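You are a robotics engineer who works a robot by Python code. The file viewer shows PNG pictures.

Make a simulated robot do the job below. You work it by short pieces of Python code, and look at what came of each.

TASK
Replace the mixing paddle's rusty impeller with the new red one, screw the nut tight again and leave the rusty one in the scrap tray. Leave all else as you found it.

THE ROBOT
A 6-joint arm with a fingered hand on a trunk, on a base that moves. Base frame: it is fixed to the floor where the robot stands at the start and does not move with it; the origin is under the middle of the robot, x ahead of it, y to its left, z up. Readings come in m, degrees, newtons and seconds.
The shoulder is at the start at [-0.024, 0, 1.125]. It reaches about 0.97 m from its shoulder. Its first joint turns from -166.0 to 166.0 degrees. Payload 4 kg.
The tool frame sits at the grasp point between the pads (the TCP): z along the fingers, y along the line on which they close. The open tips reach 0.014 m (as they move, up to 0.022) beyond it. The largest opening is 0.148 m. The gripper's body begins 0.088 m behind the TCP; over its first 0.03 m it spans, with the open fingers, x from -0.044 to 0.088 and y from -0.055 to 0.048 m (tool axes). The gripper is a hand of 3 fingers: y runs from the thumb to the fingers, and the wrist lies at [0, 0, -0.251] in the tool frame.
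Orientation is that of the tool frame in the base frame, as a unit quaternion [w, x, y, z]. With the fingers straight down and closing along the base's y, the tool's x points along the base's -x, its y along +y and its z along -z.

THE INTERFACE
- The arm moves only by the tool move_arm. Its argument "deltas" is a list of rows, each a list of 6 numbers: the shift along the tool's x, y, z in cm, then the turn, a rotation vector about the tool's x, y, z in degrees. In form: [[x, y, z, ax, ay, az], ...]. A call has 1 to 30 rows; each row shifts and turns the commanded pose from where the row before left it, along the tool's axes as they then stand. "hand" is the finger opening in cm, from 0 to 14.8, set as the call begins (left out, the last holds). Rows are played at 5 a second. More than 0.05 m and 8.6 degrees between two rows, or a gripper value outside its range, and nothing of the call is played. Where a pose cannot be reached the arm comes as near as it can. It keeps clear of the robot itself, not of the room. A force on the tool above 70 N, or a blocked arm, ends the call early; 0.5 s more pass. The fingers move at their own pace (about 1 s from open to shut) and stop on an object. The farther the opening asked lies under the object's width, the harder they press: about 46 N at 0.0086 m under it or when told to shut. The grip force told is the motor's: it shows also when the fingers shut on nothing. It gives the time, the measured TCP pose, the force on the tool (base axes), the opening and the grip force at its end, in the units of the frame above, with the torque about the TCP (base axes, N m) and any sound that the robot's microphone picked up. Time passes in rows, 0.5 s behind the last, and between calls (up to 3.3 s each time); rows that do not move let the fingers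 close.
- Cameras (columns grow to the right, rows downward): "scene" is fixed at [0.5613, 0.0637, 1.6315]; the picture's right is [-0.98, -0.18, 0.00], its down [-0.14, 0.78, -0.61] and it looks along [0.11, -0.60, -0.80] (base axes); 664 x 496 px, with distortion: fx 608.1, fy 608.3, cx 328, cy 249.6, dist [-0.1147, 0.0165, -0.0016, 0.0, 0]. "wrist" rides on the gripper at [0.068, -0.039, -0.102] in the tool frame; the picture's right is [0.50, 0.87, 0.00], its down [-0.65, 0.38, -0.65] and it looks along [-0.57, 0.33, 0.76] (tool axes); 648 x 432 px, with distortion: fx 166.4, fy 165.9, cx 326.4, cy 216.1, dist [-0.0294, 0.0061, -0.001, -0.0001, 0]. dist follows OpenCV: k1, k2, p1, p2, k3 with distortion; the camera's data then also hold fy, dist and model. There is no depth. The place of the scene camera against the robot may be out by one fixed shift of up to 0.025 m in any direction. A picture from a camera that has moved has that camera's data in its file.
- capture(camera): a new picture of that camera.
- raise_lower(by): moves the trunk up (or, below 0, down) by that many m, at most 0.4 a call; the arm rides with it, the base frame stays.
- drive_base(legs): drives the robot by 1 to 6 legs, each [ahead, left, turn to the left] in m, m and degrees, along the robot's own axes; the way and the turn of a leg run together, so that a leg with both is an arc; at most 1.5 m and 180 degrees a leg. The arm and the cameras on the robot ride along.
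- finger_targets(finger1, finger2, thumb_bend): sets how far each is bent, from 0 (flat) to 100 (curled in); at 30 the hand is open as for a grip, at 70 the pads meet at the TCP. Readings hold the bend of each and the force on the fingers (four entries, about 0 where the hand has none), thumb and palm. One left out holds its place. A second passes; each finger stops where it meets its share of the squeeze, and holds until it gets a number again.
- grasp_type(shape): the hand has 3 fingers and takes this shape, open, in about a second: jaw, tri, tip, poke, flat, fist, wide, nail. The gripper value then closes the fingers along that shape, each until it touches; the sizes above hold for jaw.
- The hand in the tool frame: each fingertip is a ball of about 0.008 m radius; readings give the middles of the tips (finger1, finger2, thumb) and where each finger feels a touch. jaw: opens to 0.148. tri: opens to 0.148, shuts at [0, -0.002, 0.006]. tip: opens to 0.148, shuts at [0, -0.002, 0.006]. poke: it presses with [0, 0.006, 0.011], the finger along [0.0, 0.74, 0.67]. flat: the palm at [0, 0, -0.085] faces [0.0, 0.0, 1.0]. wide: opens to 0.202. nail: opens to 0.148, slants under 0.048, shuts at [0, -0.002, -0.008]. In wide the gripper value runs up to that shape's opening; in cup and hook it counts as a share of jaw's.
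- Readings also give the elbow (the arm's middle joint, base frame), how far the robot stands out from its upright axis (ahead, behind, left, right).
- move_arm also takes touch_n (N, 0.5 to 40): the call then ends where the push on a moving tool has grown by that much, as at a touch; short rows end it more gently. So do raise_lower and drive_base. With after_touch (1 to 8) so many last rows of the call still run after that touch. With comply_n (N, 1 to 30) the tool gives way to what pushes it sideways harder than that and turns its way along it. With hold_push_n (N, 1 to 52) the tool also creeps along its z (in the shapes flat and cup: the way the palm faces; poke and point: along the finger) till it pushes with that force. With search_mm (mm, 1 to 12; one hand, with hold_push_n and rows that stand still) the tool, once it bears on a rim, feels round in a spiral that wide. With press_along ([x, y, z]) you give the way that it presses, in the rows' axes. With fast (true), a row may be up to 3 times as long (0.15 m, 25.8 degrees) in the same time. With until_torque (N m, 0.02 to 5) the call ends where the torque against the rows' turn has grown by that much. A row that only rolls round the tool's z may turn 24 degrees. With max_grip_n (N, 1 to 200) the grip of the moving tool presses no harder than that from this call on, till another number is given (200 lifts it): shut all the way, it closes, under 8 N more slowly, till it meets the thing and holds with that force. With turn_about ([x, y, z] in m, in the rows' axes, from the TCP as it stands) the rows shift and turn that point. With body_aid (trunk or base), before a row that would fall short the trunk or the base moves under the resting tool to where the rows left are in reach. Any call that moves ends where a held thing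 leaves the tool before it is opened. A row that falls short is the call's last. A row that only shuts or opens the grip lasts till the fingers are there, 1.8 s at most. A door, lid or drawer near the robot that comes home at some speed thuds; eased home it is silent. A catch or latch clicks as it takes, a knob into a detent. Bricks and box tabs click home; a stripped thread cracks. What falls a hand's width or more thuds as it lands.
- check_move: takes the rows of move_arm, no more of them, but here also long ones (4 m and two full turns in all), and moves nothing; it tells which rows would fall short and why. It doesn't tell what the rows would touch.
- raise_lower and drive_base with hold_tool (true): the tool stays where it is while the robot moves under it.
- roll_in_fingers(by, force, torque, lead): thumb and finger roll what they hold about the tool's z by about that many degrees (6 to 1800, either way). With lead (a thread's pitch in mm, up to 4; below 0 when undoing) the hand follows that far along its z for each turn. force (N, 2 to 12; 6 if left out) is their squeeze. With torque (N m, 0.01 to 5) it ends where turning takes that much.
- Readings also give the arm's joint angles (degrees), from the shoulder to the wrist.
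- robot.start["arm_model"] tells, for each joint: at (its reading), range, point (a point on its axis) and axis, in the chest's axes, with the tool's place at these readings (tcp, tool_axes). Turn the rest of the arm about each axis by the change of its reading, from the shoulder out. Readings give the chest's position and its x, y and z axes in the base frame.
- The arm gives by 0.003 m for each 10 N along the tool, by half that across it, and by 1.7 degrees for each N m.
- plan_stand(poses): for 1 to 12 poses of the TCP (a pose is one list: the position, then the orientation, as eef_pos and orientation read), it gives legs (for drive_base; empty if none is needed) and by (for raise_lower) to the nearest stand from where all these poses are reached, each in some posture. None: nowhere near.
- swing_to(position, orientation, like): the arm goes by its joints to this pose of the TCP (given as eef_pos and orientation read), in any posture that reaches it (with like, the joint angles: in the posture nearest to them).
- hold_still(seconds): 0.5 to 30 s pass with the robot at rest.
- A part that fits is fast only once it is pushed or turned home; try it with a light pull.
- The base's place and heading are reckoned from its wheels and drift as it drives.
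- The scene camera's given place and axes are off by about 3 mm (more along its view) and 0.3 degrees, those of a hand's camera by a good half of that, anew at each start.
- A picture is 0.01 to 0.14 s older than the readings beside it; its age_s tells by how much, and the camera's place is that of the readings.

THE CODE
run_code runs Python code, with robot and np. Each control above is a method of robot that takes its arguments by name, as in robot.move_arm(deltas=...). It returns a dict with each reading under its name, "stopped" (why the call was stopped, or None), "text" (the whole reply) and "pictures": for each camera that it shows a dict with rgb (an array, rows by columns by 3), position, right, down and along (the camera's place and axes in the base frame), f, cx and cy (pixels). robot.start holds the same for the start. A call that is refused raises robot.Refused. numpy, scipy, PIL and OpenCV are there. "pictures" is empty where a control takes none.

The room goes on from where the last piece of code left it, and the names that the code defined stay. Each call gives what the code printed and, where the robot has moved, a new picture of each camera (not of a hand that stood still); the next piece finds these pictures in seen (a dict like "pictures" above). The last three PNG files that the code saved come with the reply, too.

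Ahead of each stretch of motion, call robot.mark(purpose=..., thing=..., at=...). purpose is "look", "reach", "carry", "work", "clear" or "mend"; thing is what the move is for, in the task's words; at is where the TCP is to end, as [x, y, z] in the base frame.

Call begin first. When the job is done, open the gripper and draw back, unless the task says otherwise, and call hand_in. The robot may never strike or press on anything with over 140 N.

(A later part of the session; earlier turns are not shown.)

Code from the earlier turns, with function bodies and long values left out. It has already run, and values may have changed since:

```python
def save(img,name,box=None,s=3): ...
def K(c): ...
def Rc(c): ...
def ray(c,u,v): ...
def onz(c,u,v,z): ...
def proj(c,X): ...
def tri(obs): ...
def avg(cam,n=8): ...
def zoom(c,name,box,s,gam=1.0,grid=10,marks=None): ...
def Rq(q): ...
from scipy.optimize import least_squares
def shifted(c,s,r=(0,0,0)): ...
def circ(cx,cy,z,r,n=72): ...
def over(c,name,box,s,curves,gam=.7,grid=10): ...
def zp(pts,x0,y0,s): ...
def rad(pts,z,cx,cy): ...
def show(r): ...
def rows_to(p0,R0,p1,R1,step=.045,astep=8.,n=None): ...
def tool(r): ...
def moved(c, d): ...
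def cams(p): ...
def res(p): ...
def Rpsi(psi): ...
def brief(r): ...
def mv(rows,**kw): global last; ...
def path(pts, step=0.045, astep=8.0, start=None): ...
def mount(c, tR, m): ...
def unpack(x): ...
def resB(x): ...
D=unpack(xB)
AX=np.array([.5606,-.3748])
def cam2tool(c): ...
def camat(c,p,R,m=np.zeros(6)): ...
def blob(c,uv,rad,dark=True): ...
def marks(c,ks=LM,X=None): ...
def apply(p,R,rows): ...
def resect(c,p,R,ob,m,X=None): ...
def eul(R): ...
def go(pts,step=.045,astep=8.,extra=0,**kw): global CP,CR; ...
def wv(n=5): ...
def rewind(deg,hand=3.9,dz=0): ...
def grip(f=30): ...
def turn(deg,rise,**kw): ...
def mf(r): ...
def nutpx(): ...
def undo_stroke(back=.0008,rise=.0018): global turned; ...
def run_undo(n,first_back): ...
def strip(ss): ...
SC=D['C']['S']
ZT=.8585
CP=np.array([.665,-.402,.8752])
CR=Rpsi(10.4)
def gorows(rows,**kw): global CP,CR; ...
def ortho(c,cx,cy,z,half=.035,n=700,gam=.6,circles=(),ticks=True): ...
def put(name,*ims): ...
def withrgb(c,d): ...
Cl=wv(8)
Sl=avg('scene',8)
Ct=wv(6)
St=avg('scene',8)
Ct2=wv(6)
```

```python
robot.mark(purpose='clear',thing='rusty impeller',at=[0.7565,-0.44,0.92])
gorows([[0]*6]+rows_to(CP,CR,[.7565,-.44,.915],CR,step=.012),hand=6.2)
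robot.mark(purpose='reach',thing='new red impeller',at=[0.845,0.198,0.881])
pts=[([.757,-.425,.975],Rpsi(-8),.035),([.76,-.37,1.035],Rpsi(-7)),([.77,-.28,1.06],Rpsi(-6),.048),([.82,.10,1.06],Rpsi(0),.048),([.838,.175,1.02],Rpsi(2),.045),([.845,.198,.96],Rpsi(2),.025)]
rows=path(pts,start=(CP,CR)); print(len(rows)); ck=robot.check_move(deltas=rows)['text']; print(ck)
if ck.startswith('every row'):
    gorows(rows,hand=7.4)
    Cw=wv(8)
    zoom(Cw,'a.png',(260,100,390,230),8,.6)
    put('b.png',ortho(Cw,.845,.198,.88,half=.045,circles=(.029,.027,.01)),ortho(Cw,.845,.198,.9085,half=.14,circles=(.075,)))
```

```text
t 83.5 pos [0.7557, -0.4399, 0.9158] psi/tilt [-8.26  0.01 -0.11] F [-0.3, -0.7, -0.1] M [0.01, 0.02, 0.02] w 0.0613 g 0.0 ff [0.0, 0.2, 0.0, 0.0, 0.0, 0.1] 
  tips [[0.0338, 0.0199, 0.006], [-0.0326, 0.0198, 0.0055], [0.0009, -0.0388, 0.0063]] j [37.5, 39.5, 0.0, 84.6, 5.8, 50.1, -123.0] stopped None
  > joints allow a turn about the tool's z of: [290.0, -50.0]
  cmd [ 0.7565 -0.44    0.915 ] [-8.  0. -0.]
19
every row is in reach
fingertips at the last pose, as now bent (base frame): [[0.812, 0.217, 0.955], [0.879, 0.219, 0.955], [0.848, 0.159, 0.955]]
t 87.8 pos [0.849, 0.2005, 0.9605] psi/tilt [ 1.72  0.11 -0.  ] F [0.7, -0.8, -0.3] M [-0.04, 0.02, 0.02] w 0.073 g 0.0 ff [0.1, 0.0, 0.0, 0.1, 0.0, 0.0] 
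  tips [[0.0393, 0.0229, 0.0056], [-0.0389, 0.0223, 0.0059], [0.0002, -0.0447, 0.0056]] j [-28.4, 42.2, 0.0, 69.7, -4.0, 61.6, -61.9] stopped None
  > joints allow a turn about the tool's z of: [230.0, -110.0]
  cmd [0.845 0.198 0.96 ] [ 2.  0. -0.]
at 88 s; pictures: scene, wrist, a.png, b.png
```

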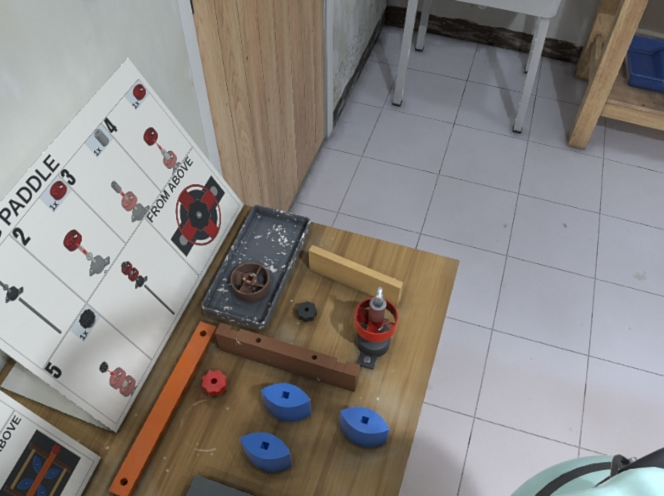

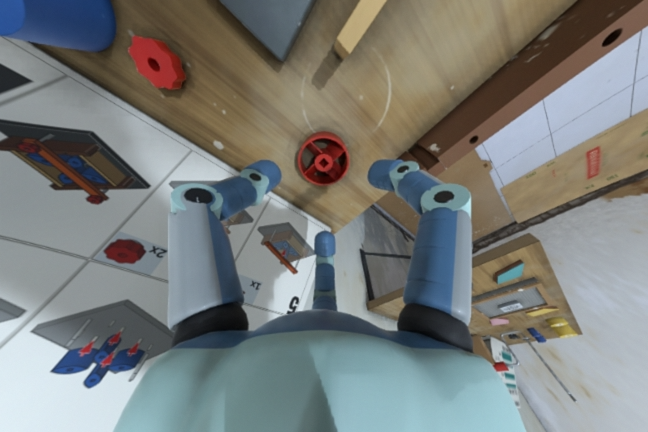

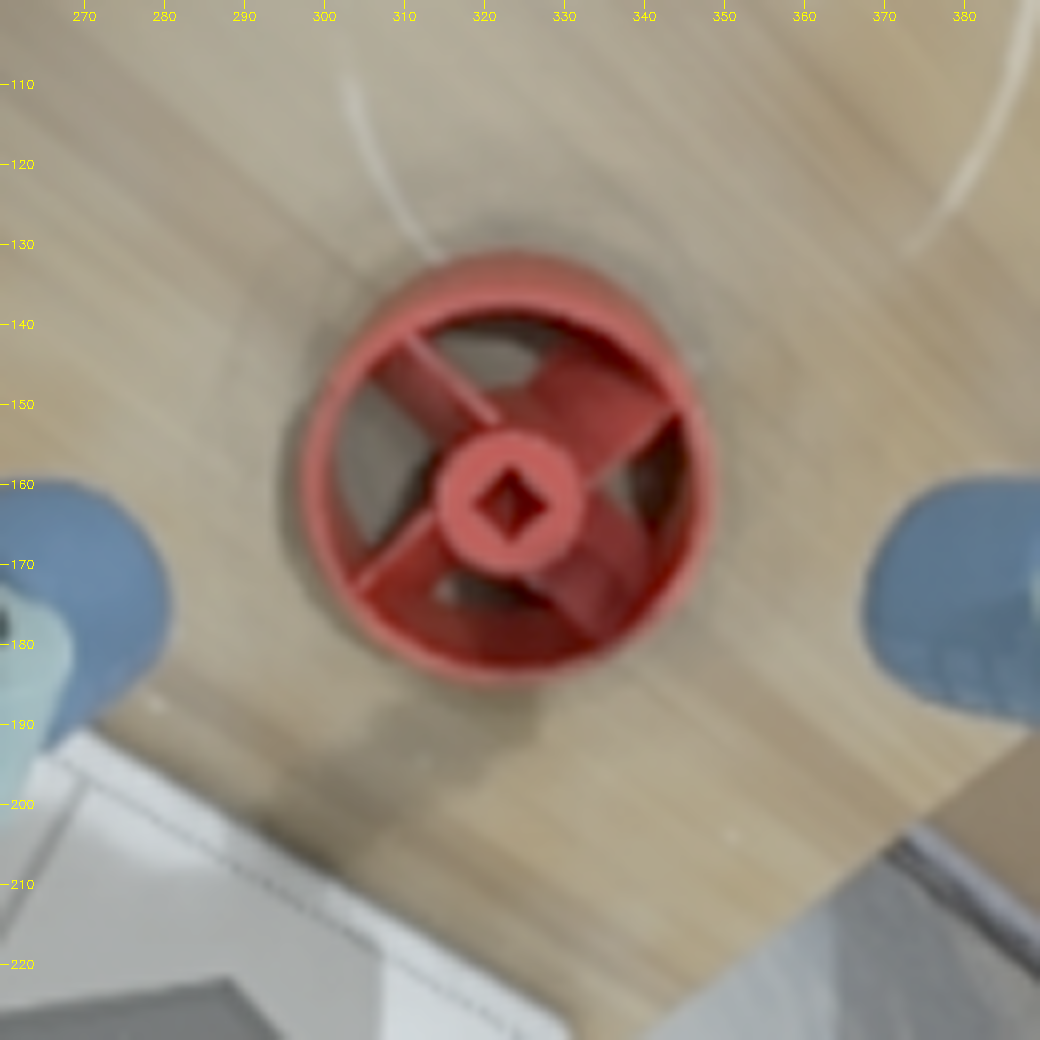

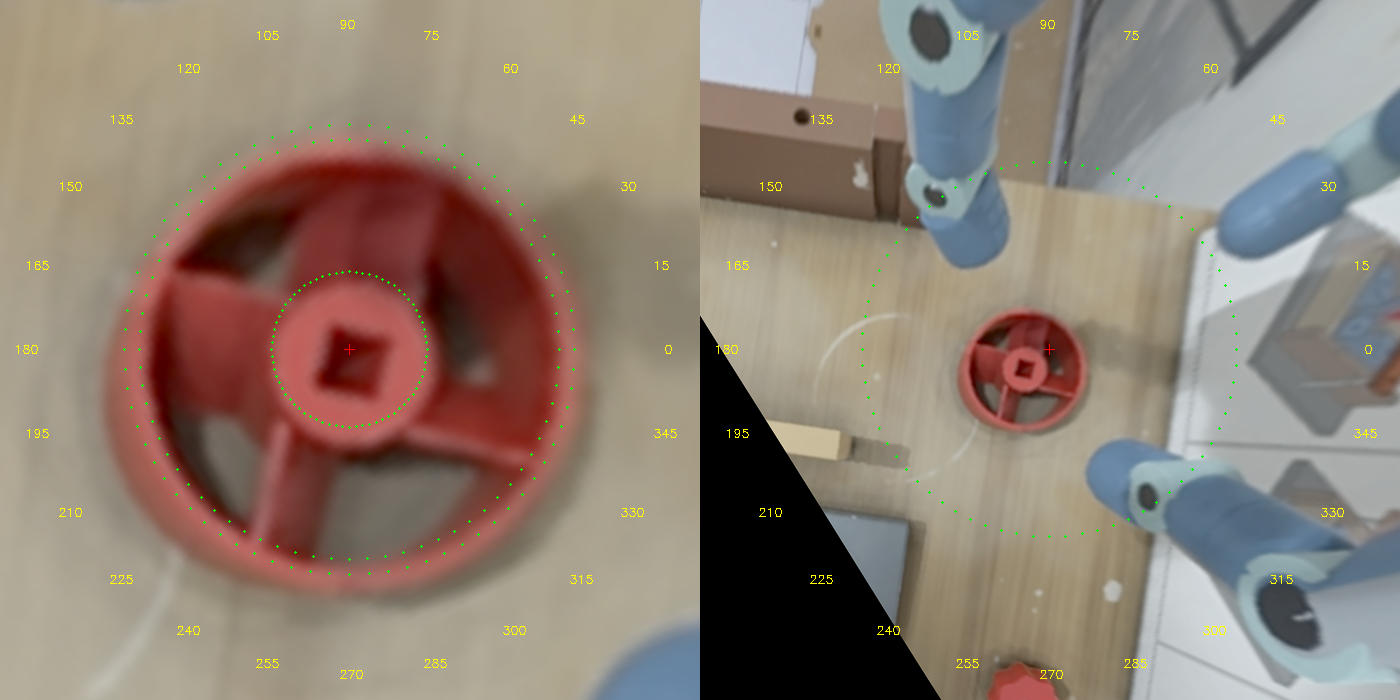

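```python
print('sheet foot',onz(Cw,270,191,ZT).round(3),onz(Cw,330,228,ZT).round(3),onz(Cw,35,52,ZT).round(3))
print('plank end',onz(Cw,337,46,.9085).round(3),onz(Cw,347,55,.9085).round(3),'brown end',onz(Cw,422,160,.9085).round(3),onz(Cw,437,163,.9085).round(3))
ring=zp([(302,470),(330,385),(400,312),(510,283),(620,312),(690,390),(716,490),(690,590),(620,660),(510,690),(400,657),(330,580)],260,100,8)
f=least_squares(lambda q:np.array([np.hypot(*(onz(Cw,u,v,q[2])[:2]-q[:2])) for u,v in ring])-.029,[.845,.196,.88],x_scale=.01);print(f.x,np.abs(f.fun).max())
print(onz(Cw,323.4,162.2,.8795),onz(Cw,323.4,162.2,.881))
print(Cw['position'], robot.capture(camera='wrist')['pictures']['wrist']['position'])
zoom(Cw,'a.png',(150,0,480,300),4,.9,grid=20)
```

```text
sheet foot [0.929 0.158 0.858] [0.947 0.271 0.858] [ 0.901 -0.066  0.858]
plank end [0.762 0.156 0.908] [0.762 0.165 0.908] brown end [0.783 0.268 0.908] [0.777 0.283 0.908]
[0.84469771 0.19584651 0.88234693] 0.00048498610405433434
[0.84512879 0.19618572 0.8795    ] [0.844582   0.19587299 0.881     ]
[0.77878333 0.15824054 1.0615043 ] [0.782  0.1597 1.0627]
at 88 s; pictures: a.png
```

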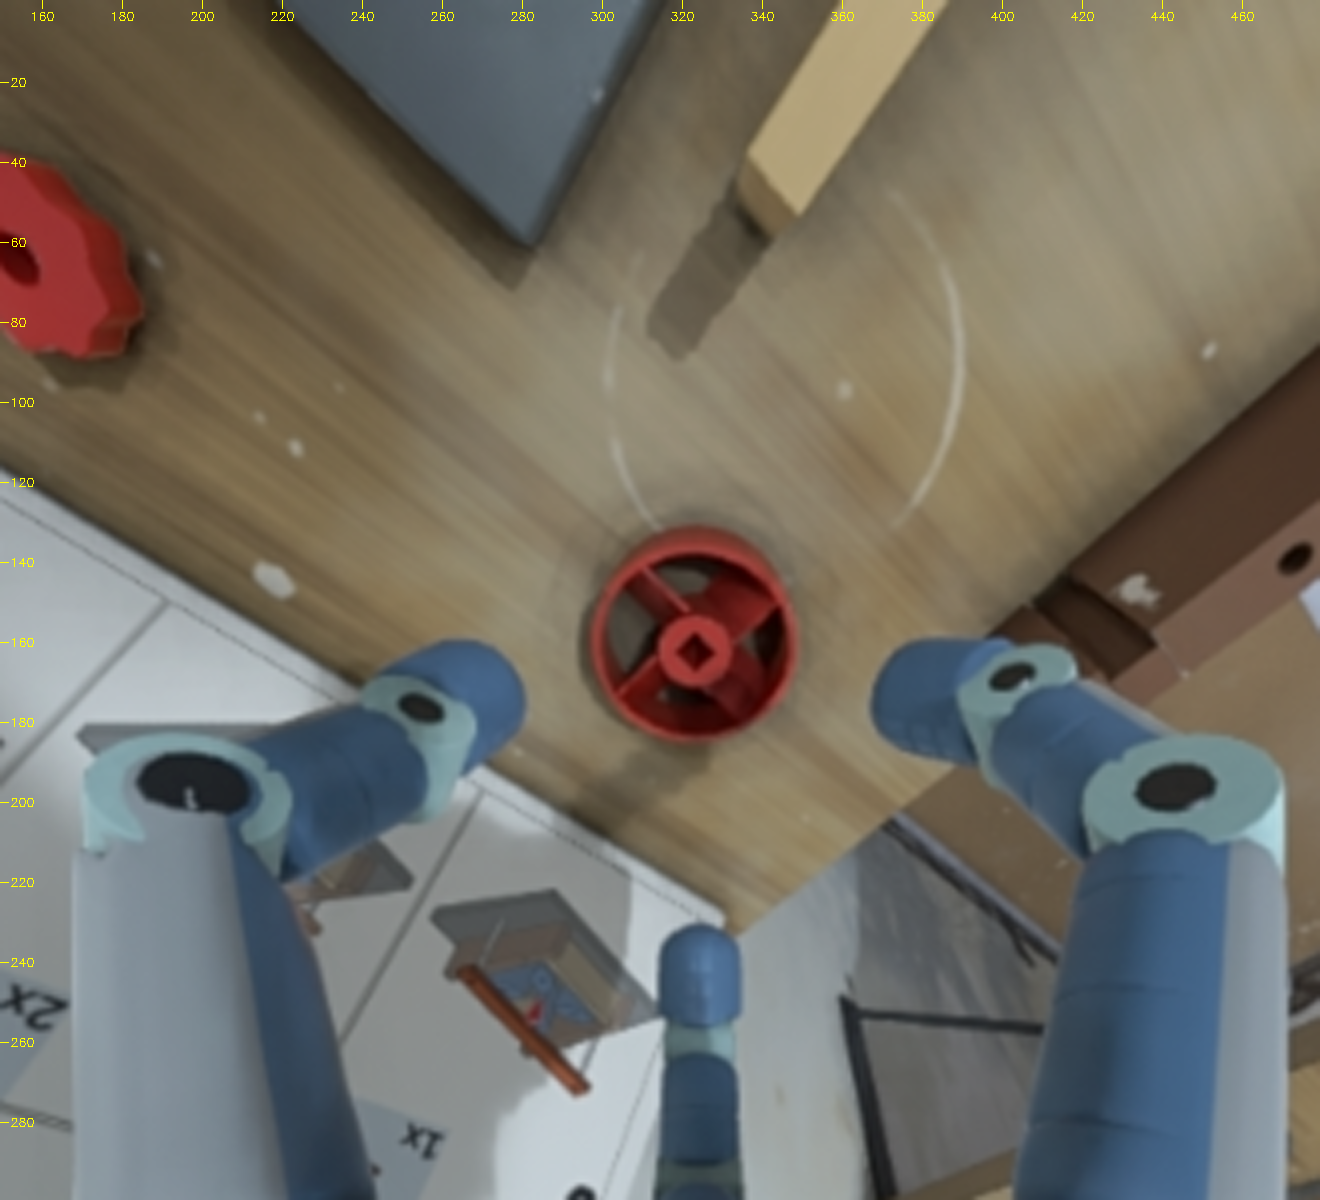

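```python
robot.mark(purpose='reach',thing='new red impeller',at=[0.845,0.196,0.879])
r=go([([.845,.196,.915],Rpsi(2),.025),([.845,.196,.879],Rpsi(2),.008)],touch_n=5)
Cn0=wv(6)
put('a.png',ortho(Cn0,.845,.196,.879,half=.045,circles=(.029,.027,.01)))
c0=onz(Cn0,*blob(Cn0,proj(Cn0,[.845,.196,.879])[0],7),.879);print(c0)
if not r['stopped'] and np.linalg.norm(c0[:2]-[.845,.196])<.003:
    gorows([[0]*6]*3,hand=0,max_grip_n=15)
    Cn1=wv(8); zoom(Cn1,'b.png',(275,145,375,245),10,.6)
```

```text
t 91.4 pos [0.8458, 0.1966, 0.879] psi/tilt [1.72 0.12 0.11] F [0.7, -0.6, 1.0] M [0.0, 0.04, 0.02] w 0.073 g 0.1 ff [0.0, 0.0, 0.1, 0.0, 0.1, 0.0] 
  tips [[0.0393, 0.0229, 0.0056], [-0.0389, 0.0223, 0.0059], [0.0002, -0.0447, 0.0056]] j [-27.7, 47.9, 0.0, 72.9, -4.2, 52.7, -61.9] stopped None
  > joints allow a turn about the tool's z of: [230.0, -110.0]
  cmd [0.845 0.196 0.879] [ 2.  0. -0.]
[0.84691973 0.19929019 0.879     ]
at 91 s; pictures: scene, wrist, a.png
```

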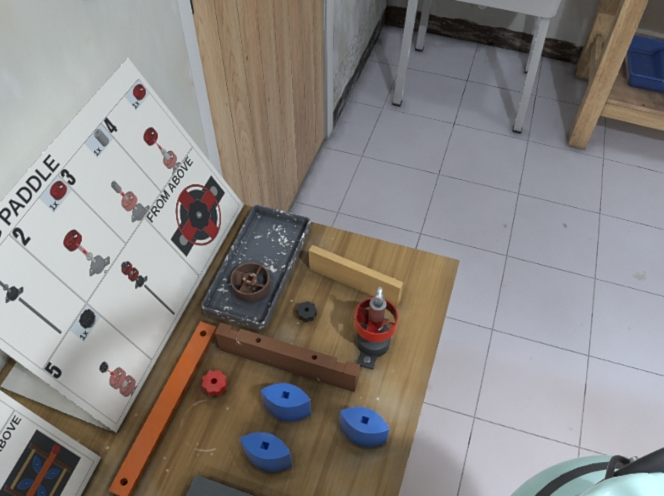

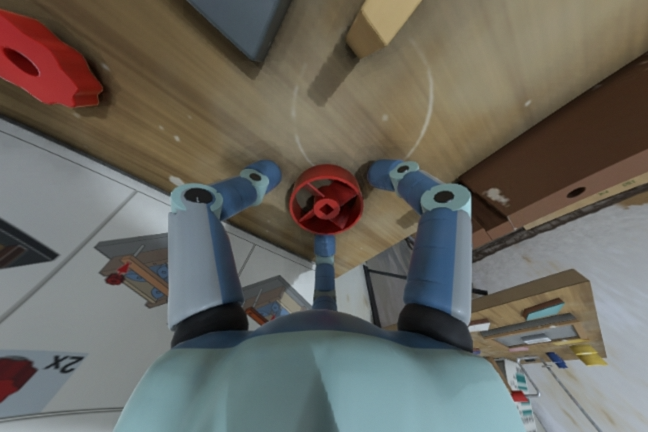

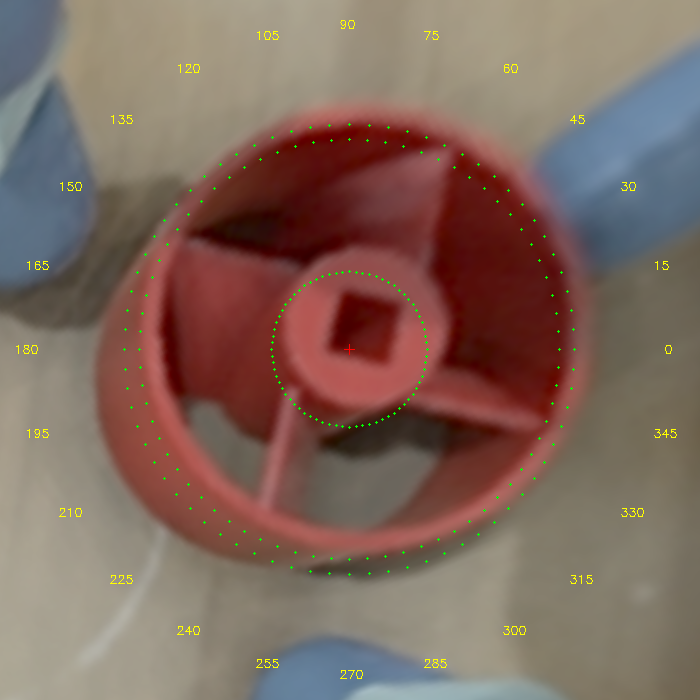

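```python
r=go([([.8465,.1987,.879],Rpsi(2))],hand=0,max_grip_n=15,extra=4)
Cn1=wv(8); zoom(Cn1,'b.png',(275,145,375,245),10,.6)
put('a.png',ortho(Cn1,*CP[:2],.879,half=.035,circles=(.029,.027,.01)))
```

```text
t 92.9 pos [0.848, 0.1996, 0.8801] psi/tilt [1.72 0.12 0.11] F [0.4, 0.4, 0.7] M [0.01, 0.01, 0.01] w 0.0513 g 15.2 ff [10.7, 11.4, 0.0, 0.1, 11.9, 0.1] 
  tips [[0.0287, 0.0171, 0.0043], [-0.029, 0.0179, 0.0057], [0.0004, -0.0327, 0.0053]] j [-27.9, 48.3, 0.0, 72.0, -4.3, 53.1, -61.8] stopped None
  > mean force: [0.19, -0.04, 0.15]
  > touch: [[0.0259, 0.0137, 0.0056], [-0.0239, 0.0154, 0.0062], [0.0006, -0.0266, 0.0056]]
  > joints allow a turn about the tool's z of: [230.0, -110.0]
  cmd [0.8465 0.1987 0.879 ] [ 2.  0. -0.]
at 93 s; pictures: scene, wrist, b.png, a.png
```

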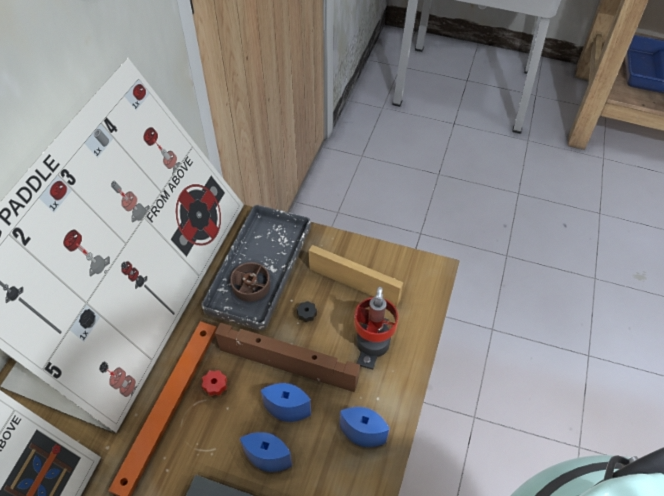

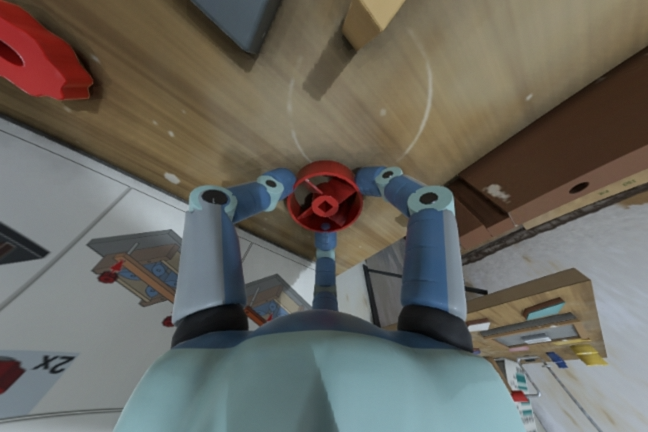

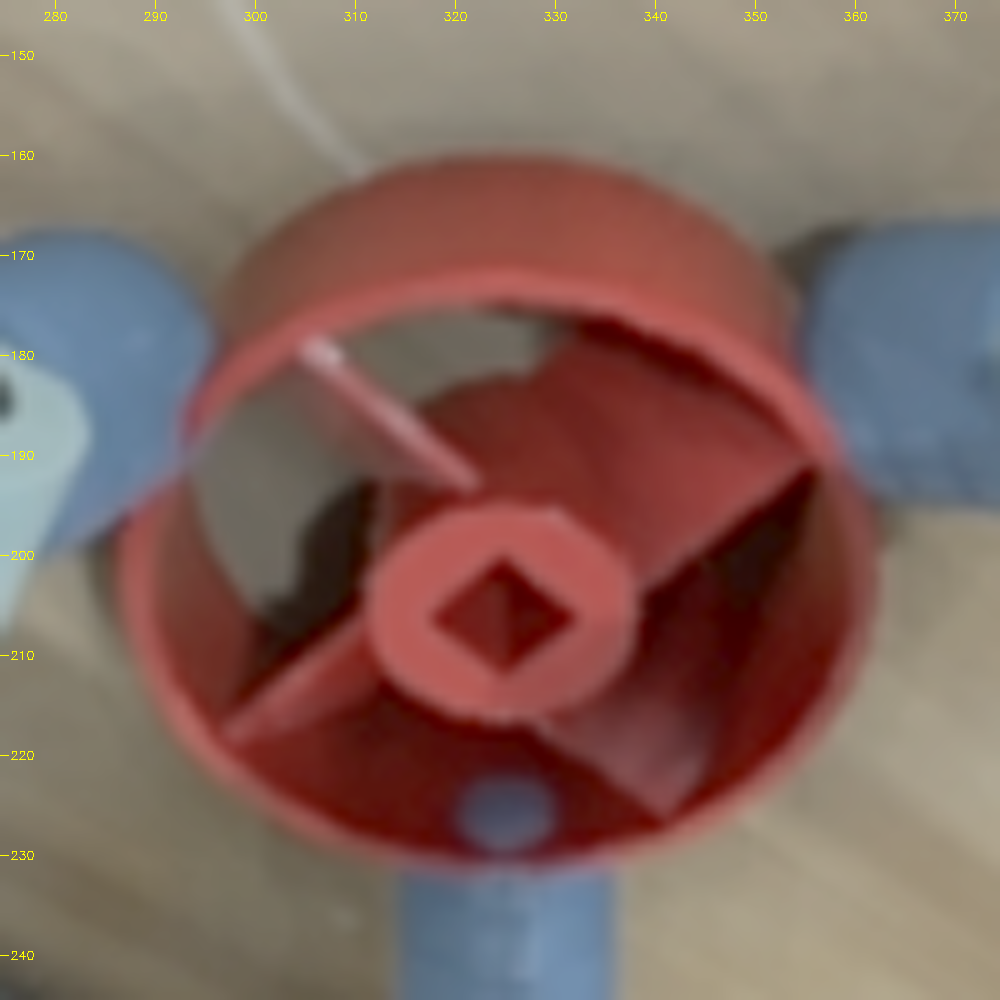

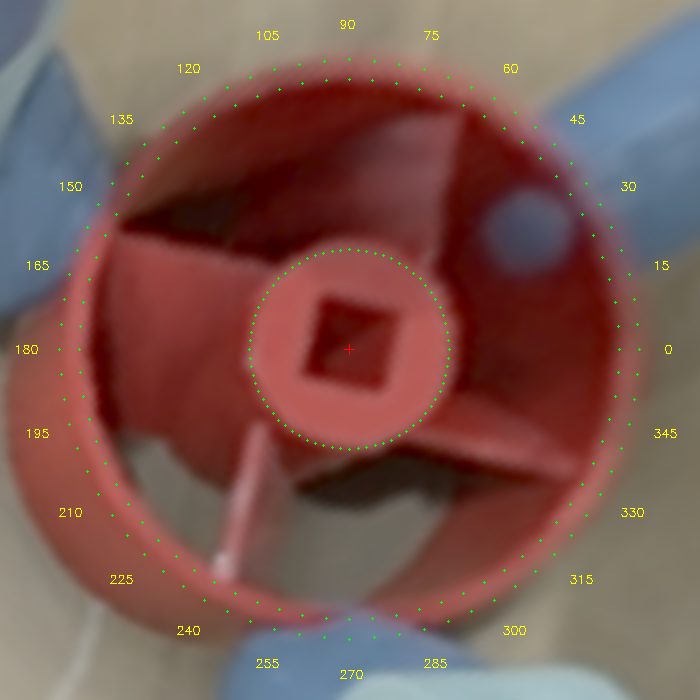

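```python
robot.mark(purpose='carry',thing='new red impeller',at=[0.5606,-0.3752,0.9825])
pts=[([.8465,.1987,.90],Rpsi(2),.011),([.843,.195,.97],Rpsi(2),.036),([.825,.15,1.04],Rpsi(2.5),.044),([.79,.07,1.065],Rpsi(3),.048),([.59,-.315,1.065],Rpsi(7),.048),([.566,-.364,1.055],Rpsi(7.3),.03),([.5606,-.3752,1.04],Rpsi(7.3),.02),([.5606,-.3752,1.028],Rpsi(7.3),.012)]
rows=path(pts,start=(CP,CR))+[[0]*6]*2; print(len(rows)); ck=robot.check_move(deltas=rows)['text']; print(ck)
if ck.startswith('every row'):
    gorows(rows)
    Ca=wv(8); Sb=avg('scene',8)
    zoom(Ca,'a.png',(275,125,375,245),9,.6)
    zoom(Sb,'b.png',(345,245,415,335),12,.6)
```

```text
25
every row is in reach
fingertips at the last pose, as now bent (base frame): [[0.53, -0.361, 1.024], [0.587, -0.353, 1.023], [0.565, -0.406, 1.023]]
t 98.0 pos [0.5598, -0.3746, 1.029] psi/tilt [ 6.77  0.1  -0.24] F [-0.6, 0.0, -1.0] M [0.01, 0.0, -0.04] w 0.0507 g 15.3 ff [14.1, 13.8, 0.0, 0.0, 16.1, 0.0] 
  tips [[0.0287, 0.0171, 0.0043], [-0.0293, 0.0168, 0.006], [0.0001, -0.0321, 0.0067]] j [49.0, 6.3, 0.0, 121.1, 7.5, 47.7, -150.9] stopped None
  > mean force: [-0.14, 0.58, -0.97]
  > touch: [[0.0244, 0.0145, 0.0057], [-0.0247, 0.0141, 0.0069], [-0.0003, -0.0281, 0.0059]]
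  > joints allow a turn about the tool's z of: [320.0, -20.0]
  cmd [ 0.5606 -0.3752  1.028 ] [ 7.3  0.  -0. ]
at 98 s; pictures: scene, wrist, a.png, b.png
```

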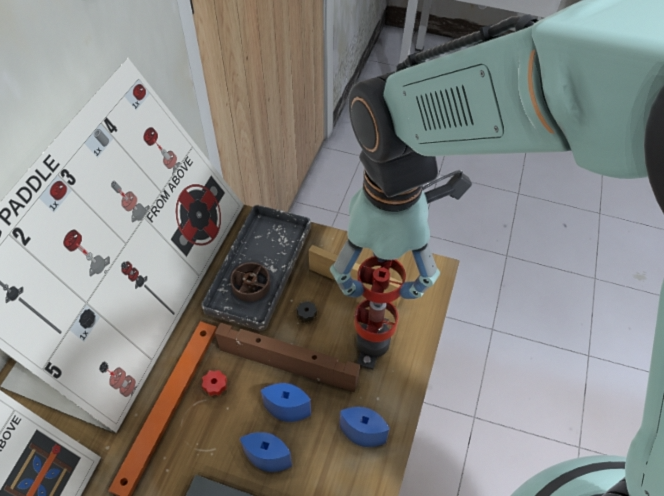

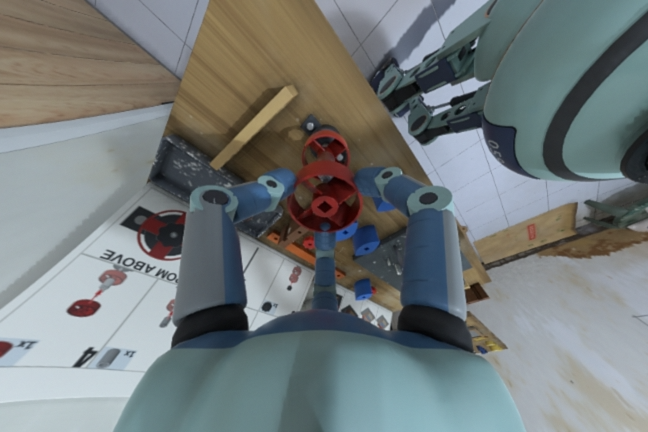

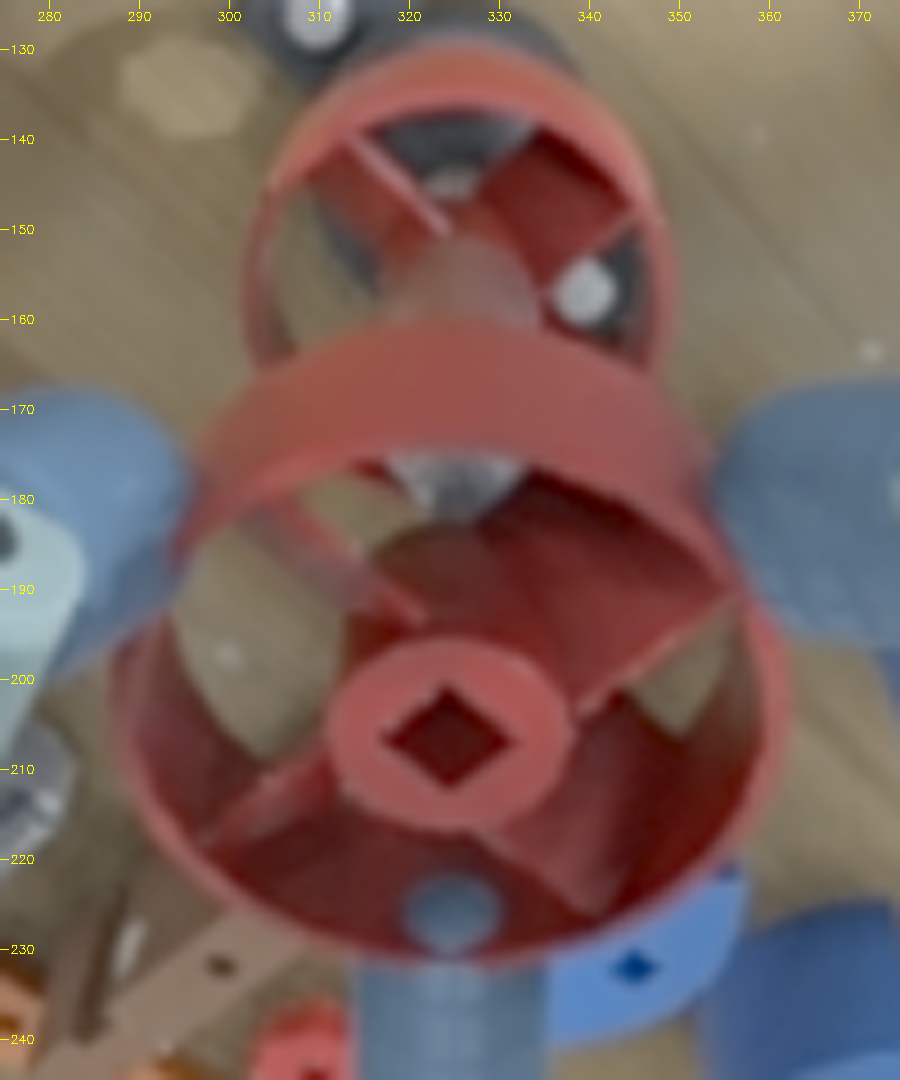

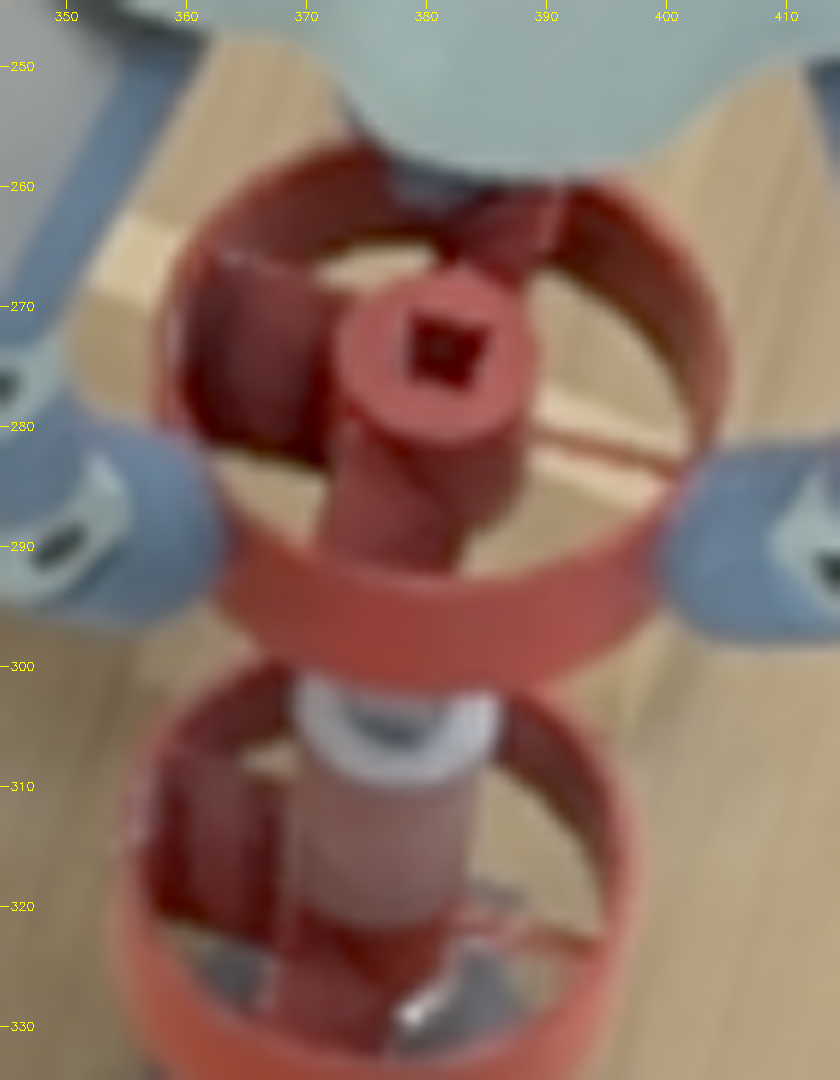

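```python
SB=withrgb(SC,Sb)
print('scene: hole at z 1.028',onz(SB,381.4,273.8,1.028),'rusty hole lifted',onz(SB,381.6,270.4,1.0365),'tri',tri([(SB,381.4,273.8),(Ca,324.2,206.6)]))
print('wrist: hole',onz(Ca,324.2,206.6,1.028))
X=D['X']; X['bolt2']=np.r_[2*AX-X['bolt'][:2],X['bolt'][2]]
for nm,C_,zz in (('now',Ca,1.028),('rusty lifted',Cl,1.037)):
    b1=onz(C_,*blob(C_,proj(C_,X['bolt'])[0],4.5,0),X['bolt'][2]); b2=onz(C_,*blob(C_,proj(C_,X['bolt2'])[0],4.5,0),X['bolt'][2]); print(nm,b1.round(4),b2.round(4),((b1+b2)/2).round(4),np.degrees(np.arctan2(*(b1-b2)[1::-1])))
put('a.png',ortho(Ca,*AX,1.028,circles=(.029,.027,.01)),ortho(Ca,*AX,.932,circles=(.029,.027,.01)))
put('b.png',ortho(Cl,*AX,1.037,circles=(.029,.027,.01)),ortho(Cl,*AX,.932,circles=(.029,.027,.01)))
put('c.png',ortho(SB,*AX,1.028,circles=(.029,.027,.01)),ortho(withrgb(SC,St),*AX,.980,half=.015,circles=(.003,)))
```

```text
scene: hole at z 1.028 [ 0.56023783 -0.37524463  1.028     ] rusty hole lifted [ 0.56047931 -0.37419237  1.0365    ] tri (array([ 0.56049637, -0.37501138,  1.02862667]), [0.0003, 0.0003])
wrist: hole [ 0.5612138  -0.37481905  1.028     ]
now [ 0.5663 -0.342   0.8654] [ 0.5569 -0.4053  0.8654] [ 0.5616 -0.3737  0.8654] 81.54483716181751
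rusty lifted [ 0.5655 -0.3422  0.8654] [ 0.556  -0.4067  0.8654] [ 0.5607 -0.3744  0.8654] 81.59505327045892
at 98 s; pictures: a.png, b.png, c.png
```

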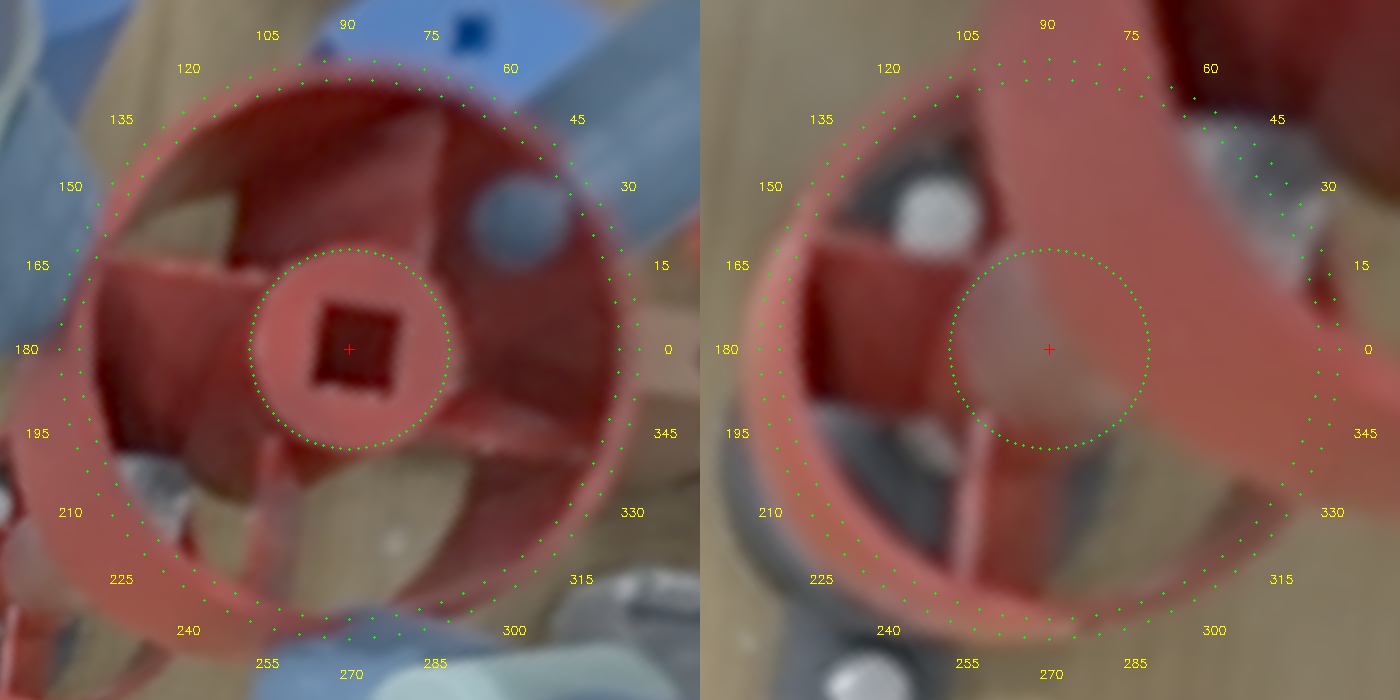

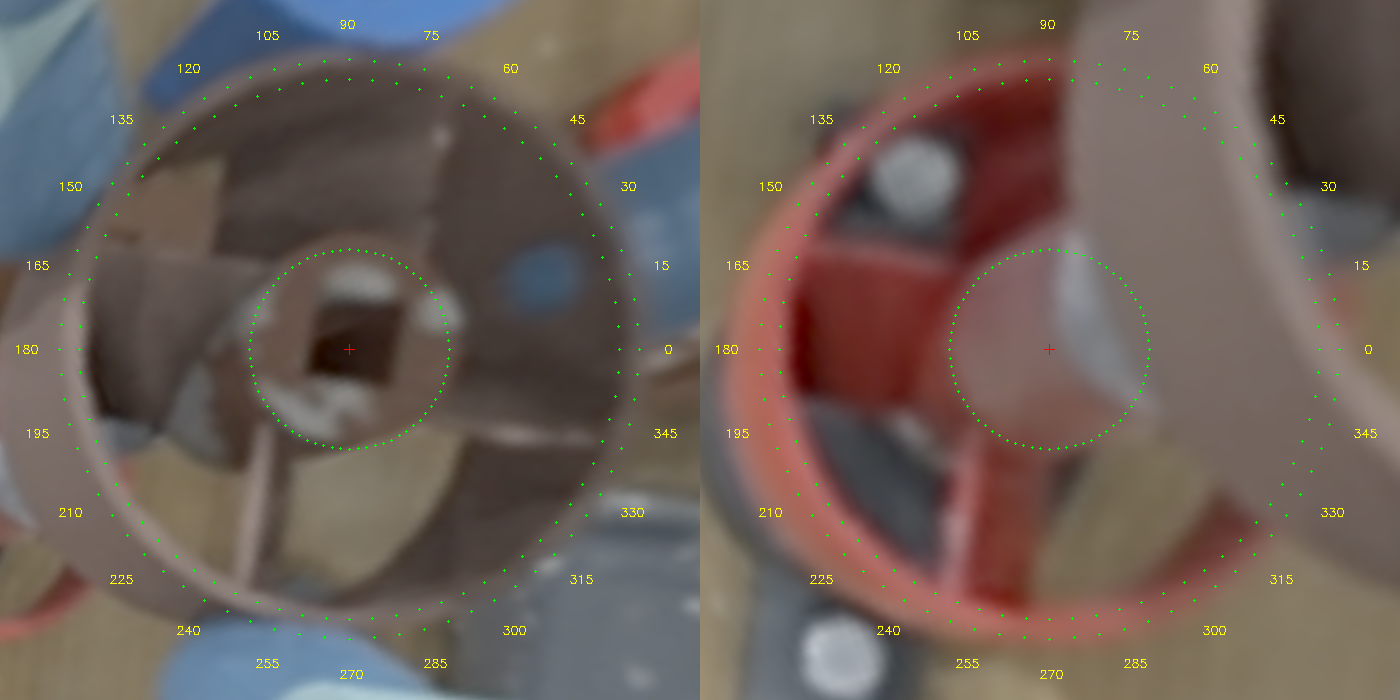

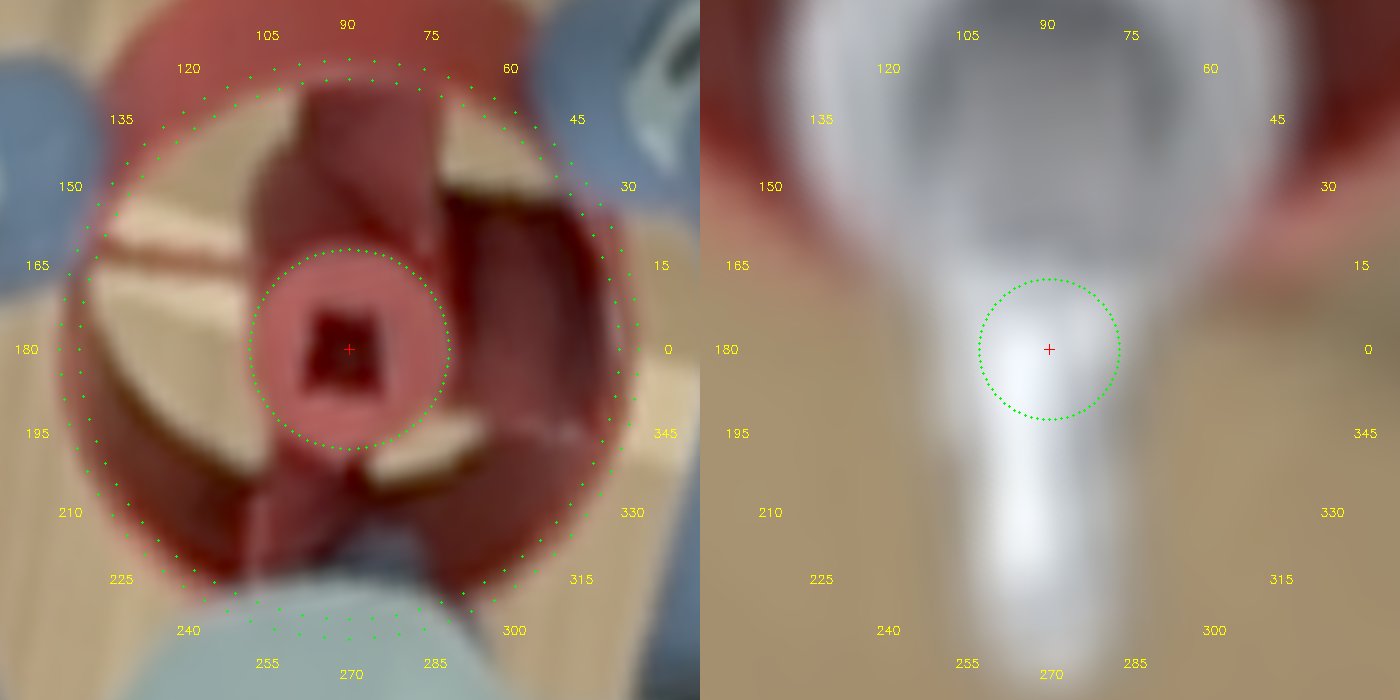

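```python
r=go([([.5608,-.3746,1.022],Rpsi(7.3),.006),([.5608,-.3746,.978],Rpsi(7.3),.003)],touch_n=5)
Cb=wv(8); Sb2=avg('scene',8)
zoom(Cb,'a.png',(275,145,375,245),9,.6)
zoom(Sb2,'b.png',(345,255,415,345),11,.6)
```

```text
t 102.0 pos [0.5606, -0.3733, 0.9833] psi/tilt [ 6.77  0.1  -0.24] F [-0.4, -0.3, 1.2] M [-0.01, -0.04, 0.01] w 0.0509 g 15.2 ff [13.8, 14.4, 0.0, 0.0, 16.5, 0.0] 
  tips [[0.0288, 0.015, 0.0045], [-0.0287, 0.0175, 0.0051], [-0.0001, -0.0326, 0.0067]] j [48.2, 10.8, 0.0, 124.1, 8.5, 40.2, -151.5] stopped stopped in row 17: the force on the tool changed by as much as was asked; the commanded pose now lies on the row's line, as far along as the tool got
  > touch: [[0.0251, 0.0134, 0.0051], [-0.0235, 0.0142, 0.0048], [-0.0004, -0.0278, 0.0062]]
  > joints allow a turn about the tool's z of: [320.0, -20.0]
  > stopped in row 17: the force on the tool changed by as much as was asked; the commanded pose now lies on the row's line, as far along as the tool got
  (resync)
  cmd [ 0.5608 -0.3746  0.9833] [ 7.3  0.  -0. ]
at 102 s; pictures: scene, wrist, a.png, b.png
```

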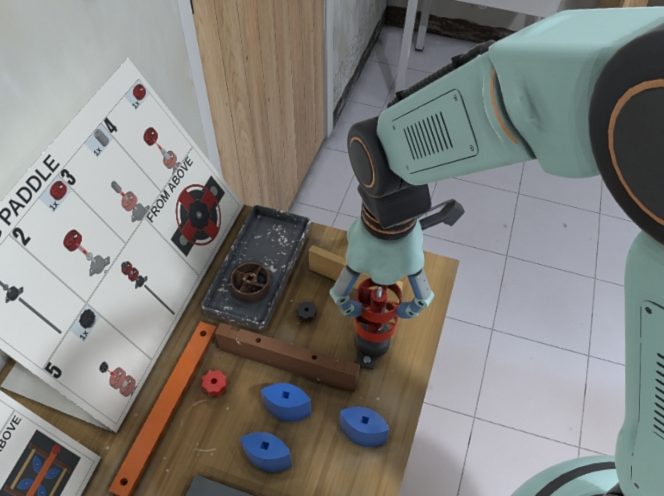

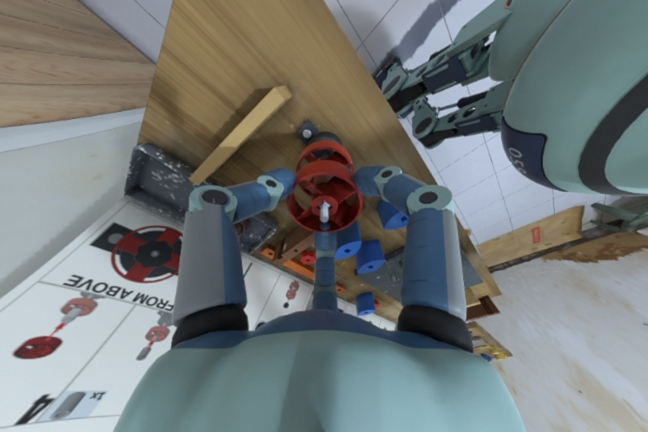

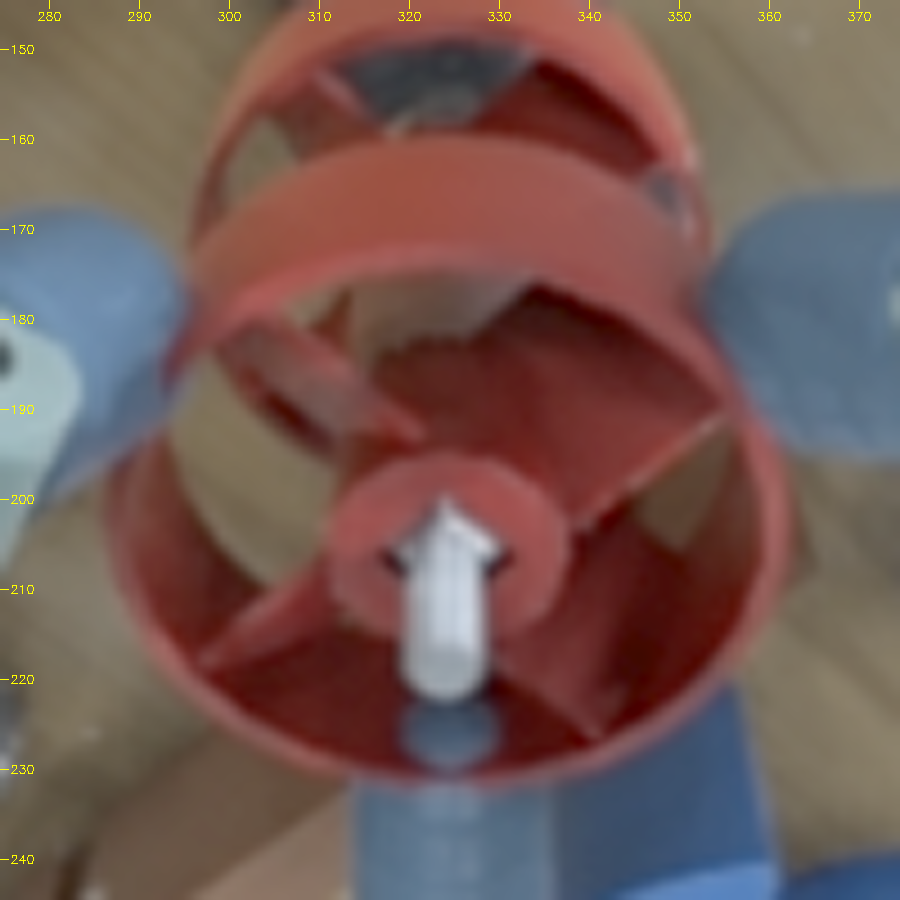

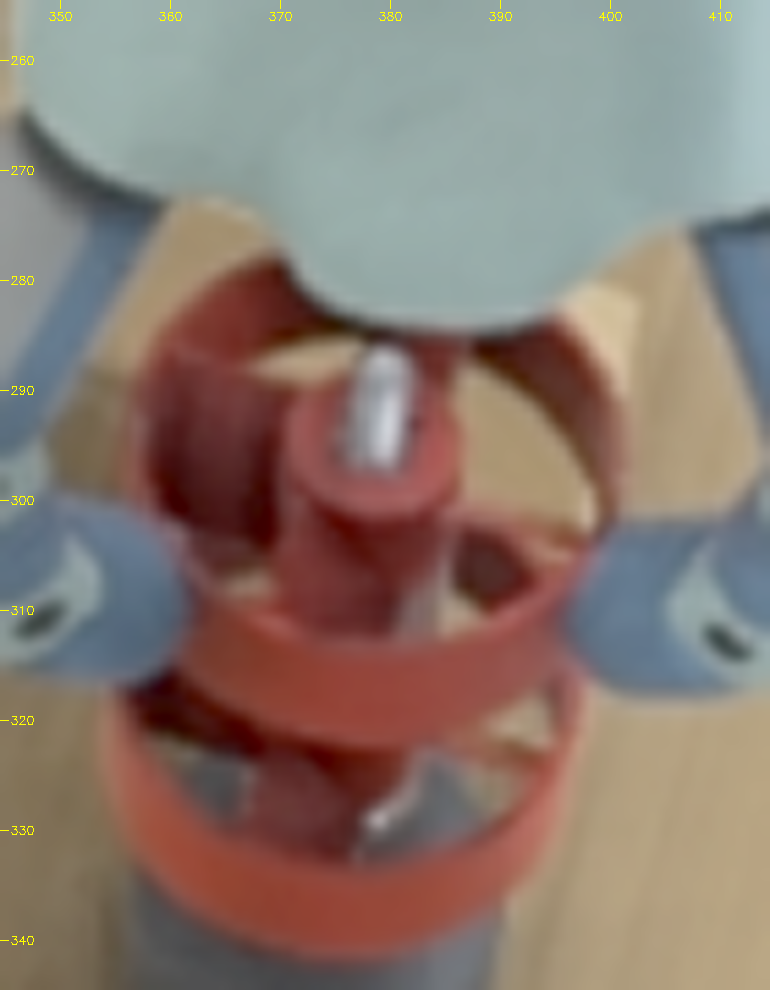

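```python
robot.mark(purpose='clear',thing='new red impeller',at=[0.5608,-0.3746,1.025])
gorows([[0]*6]+rows_to(CP,CR,[.5608,-.3746,1.025],CR,step=.015),hand=6.8)
robot.mark(purpose='reach',thing='nut of the mixing paddle',at=[0.6645,-0.402,0.8755])
go([([.58,-.38,1.035],Rpsi(8)),([.645,-.398,1.03],Rpsi(10.4),.04),([.665,-.402,1.005],Rpsi(10.4)),([.665,-.402,.93],Rpsi(10.4),.04),([.665,-.402,.9],Rpsi(10.4),.015)],hand=4.0,extra=1)
Cc=wv(8); Sc_=avg('scene',8)
zoom(Cc,'a.png',(285,150,365,230),10,.6)
zoom(Sc_,'b.png',(345,265,415,345),11,.6)
h=blob(Cc,proj(Cc,[.665,-.402,.8757])[0],6.5);print(h,onz(Cc,*h,.8757))
```

```text
t 103.9 pos [0.5617, -0.3734, 1.0255] psi/tilt [ 6.77  0.1  -0.24] F [0.4, -0.6, 0.3] M [0.0, -0.01, -0.01] w 0.068 g 0.1 ff [0.0, 0.0, 0.0, 0.1, 0.1, 0.1] 
  tips [[0.0363, 0.0216, 0.0061], [-0.0354, 0.021, 0.0064], [-0.0002, -0.0417, 0.0056]] j [48.6, 6.4, 0.0, 121.4, 7.5, 47.2, -150.6] stopped None
  > joints allow a turn about the tool's z of: [320.0, -20.0]
  cmd [ 0.5608 -0.3746  1.025 ] [ 7.3  0.  -0. ]
t 106.1 pos [0.6645, -0.4003, 0.9026] psi/tilt [10.21  0.22 -0.13] F [-0.7, -0.5, 0.0] M [0.01, 0.0, 0.0] w 0.0405 g 0.1 ff [0.1, 0.0, 0.0, 0.0, 0.0, 0.1] 
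  tips [[0.024, 0.0142, 0.0046], [-0.0238, 0.0144, 0.0063], [0.0001, -0.0268, 0.0057]] j [40.0, 30.0, 0.0, 107.5, 7.8, 37.1, -146.5] stopped None
  > joints allow a turn about the tool's z of: [320.0, -20.0]
  cmd [ 0.665 -0.402  0.9  ] [10.4  0.  -0. ]
[326.27482594 186.76328325] [ 0.66221343 -0.40232326  0.8757    ]
at 106 s; pictures: scene, wrist, a.png, b.png
```

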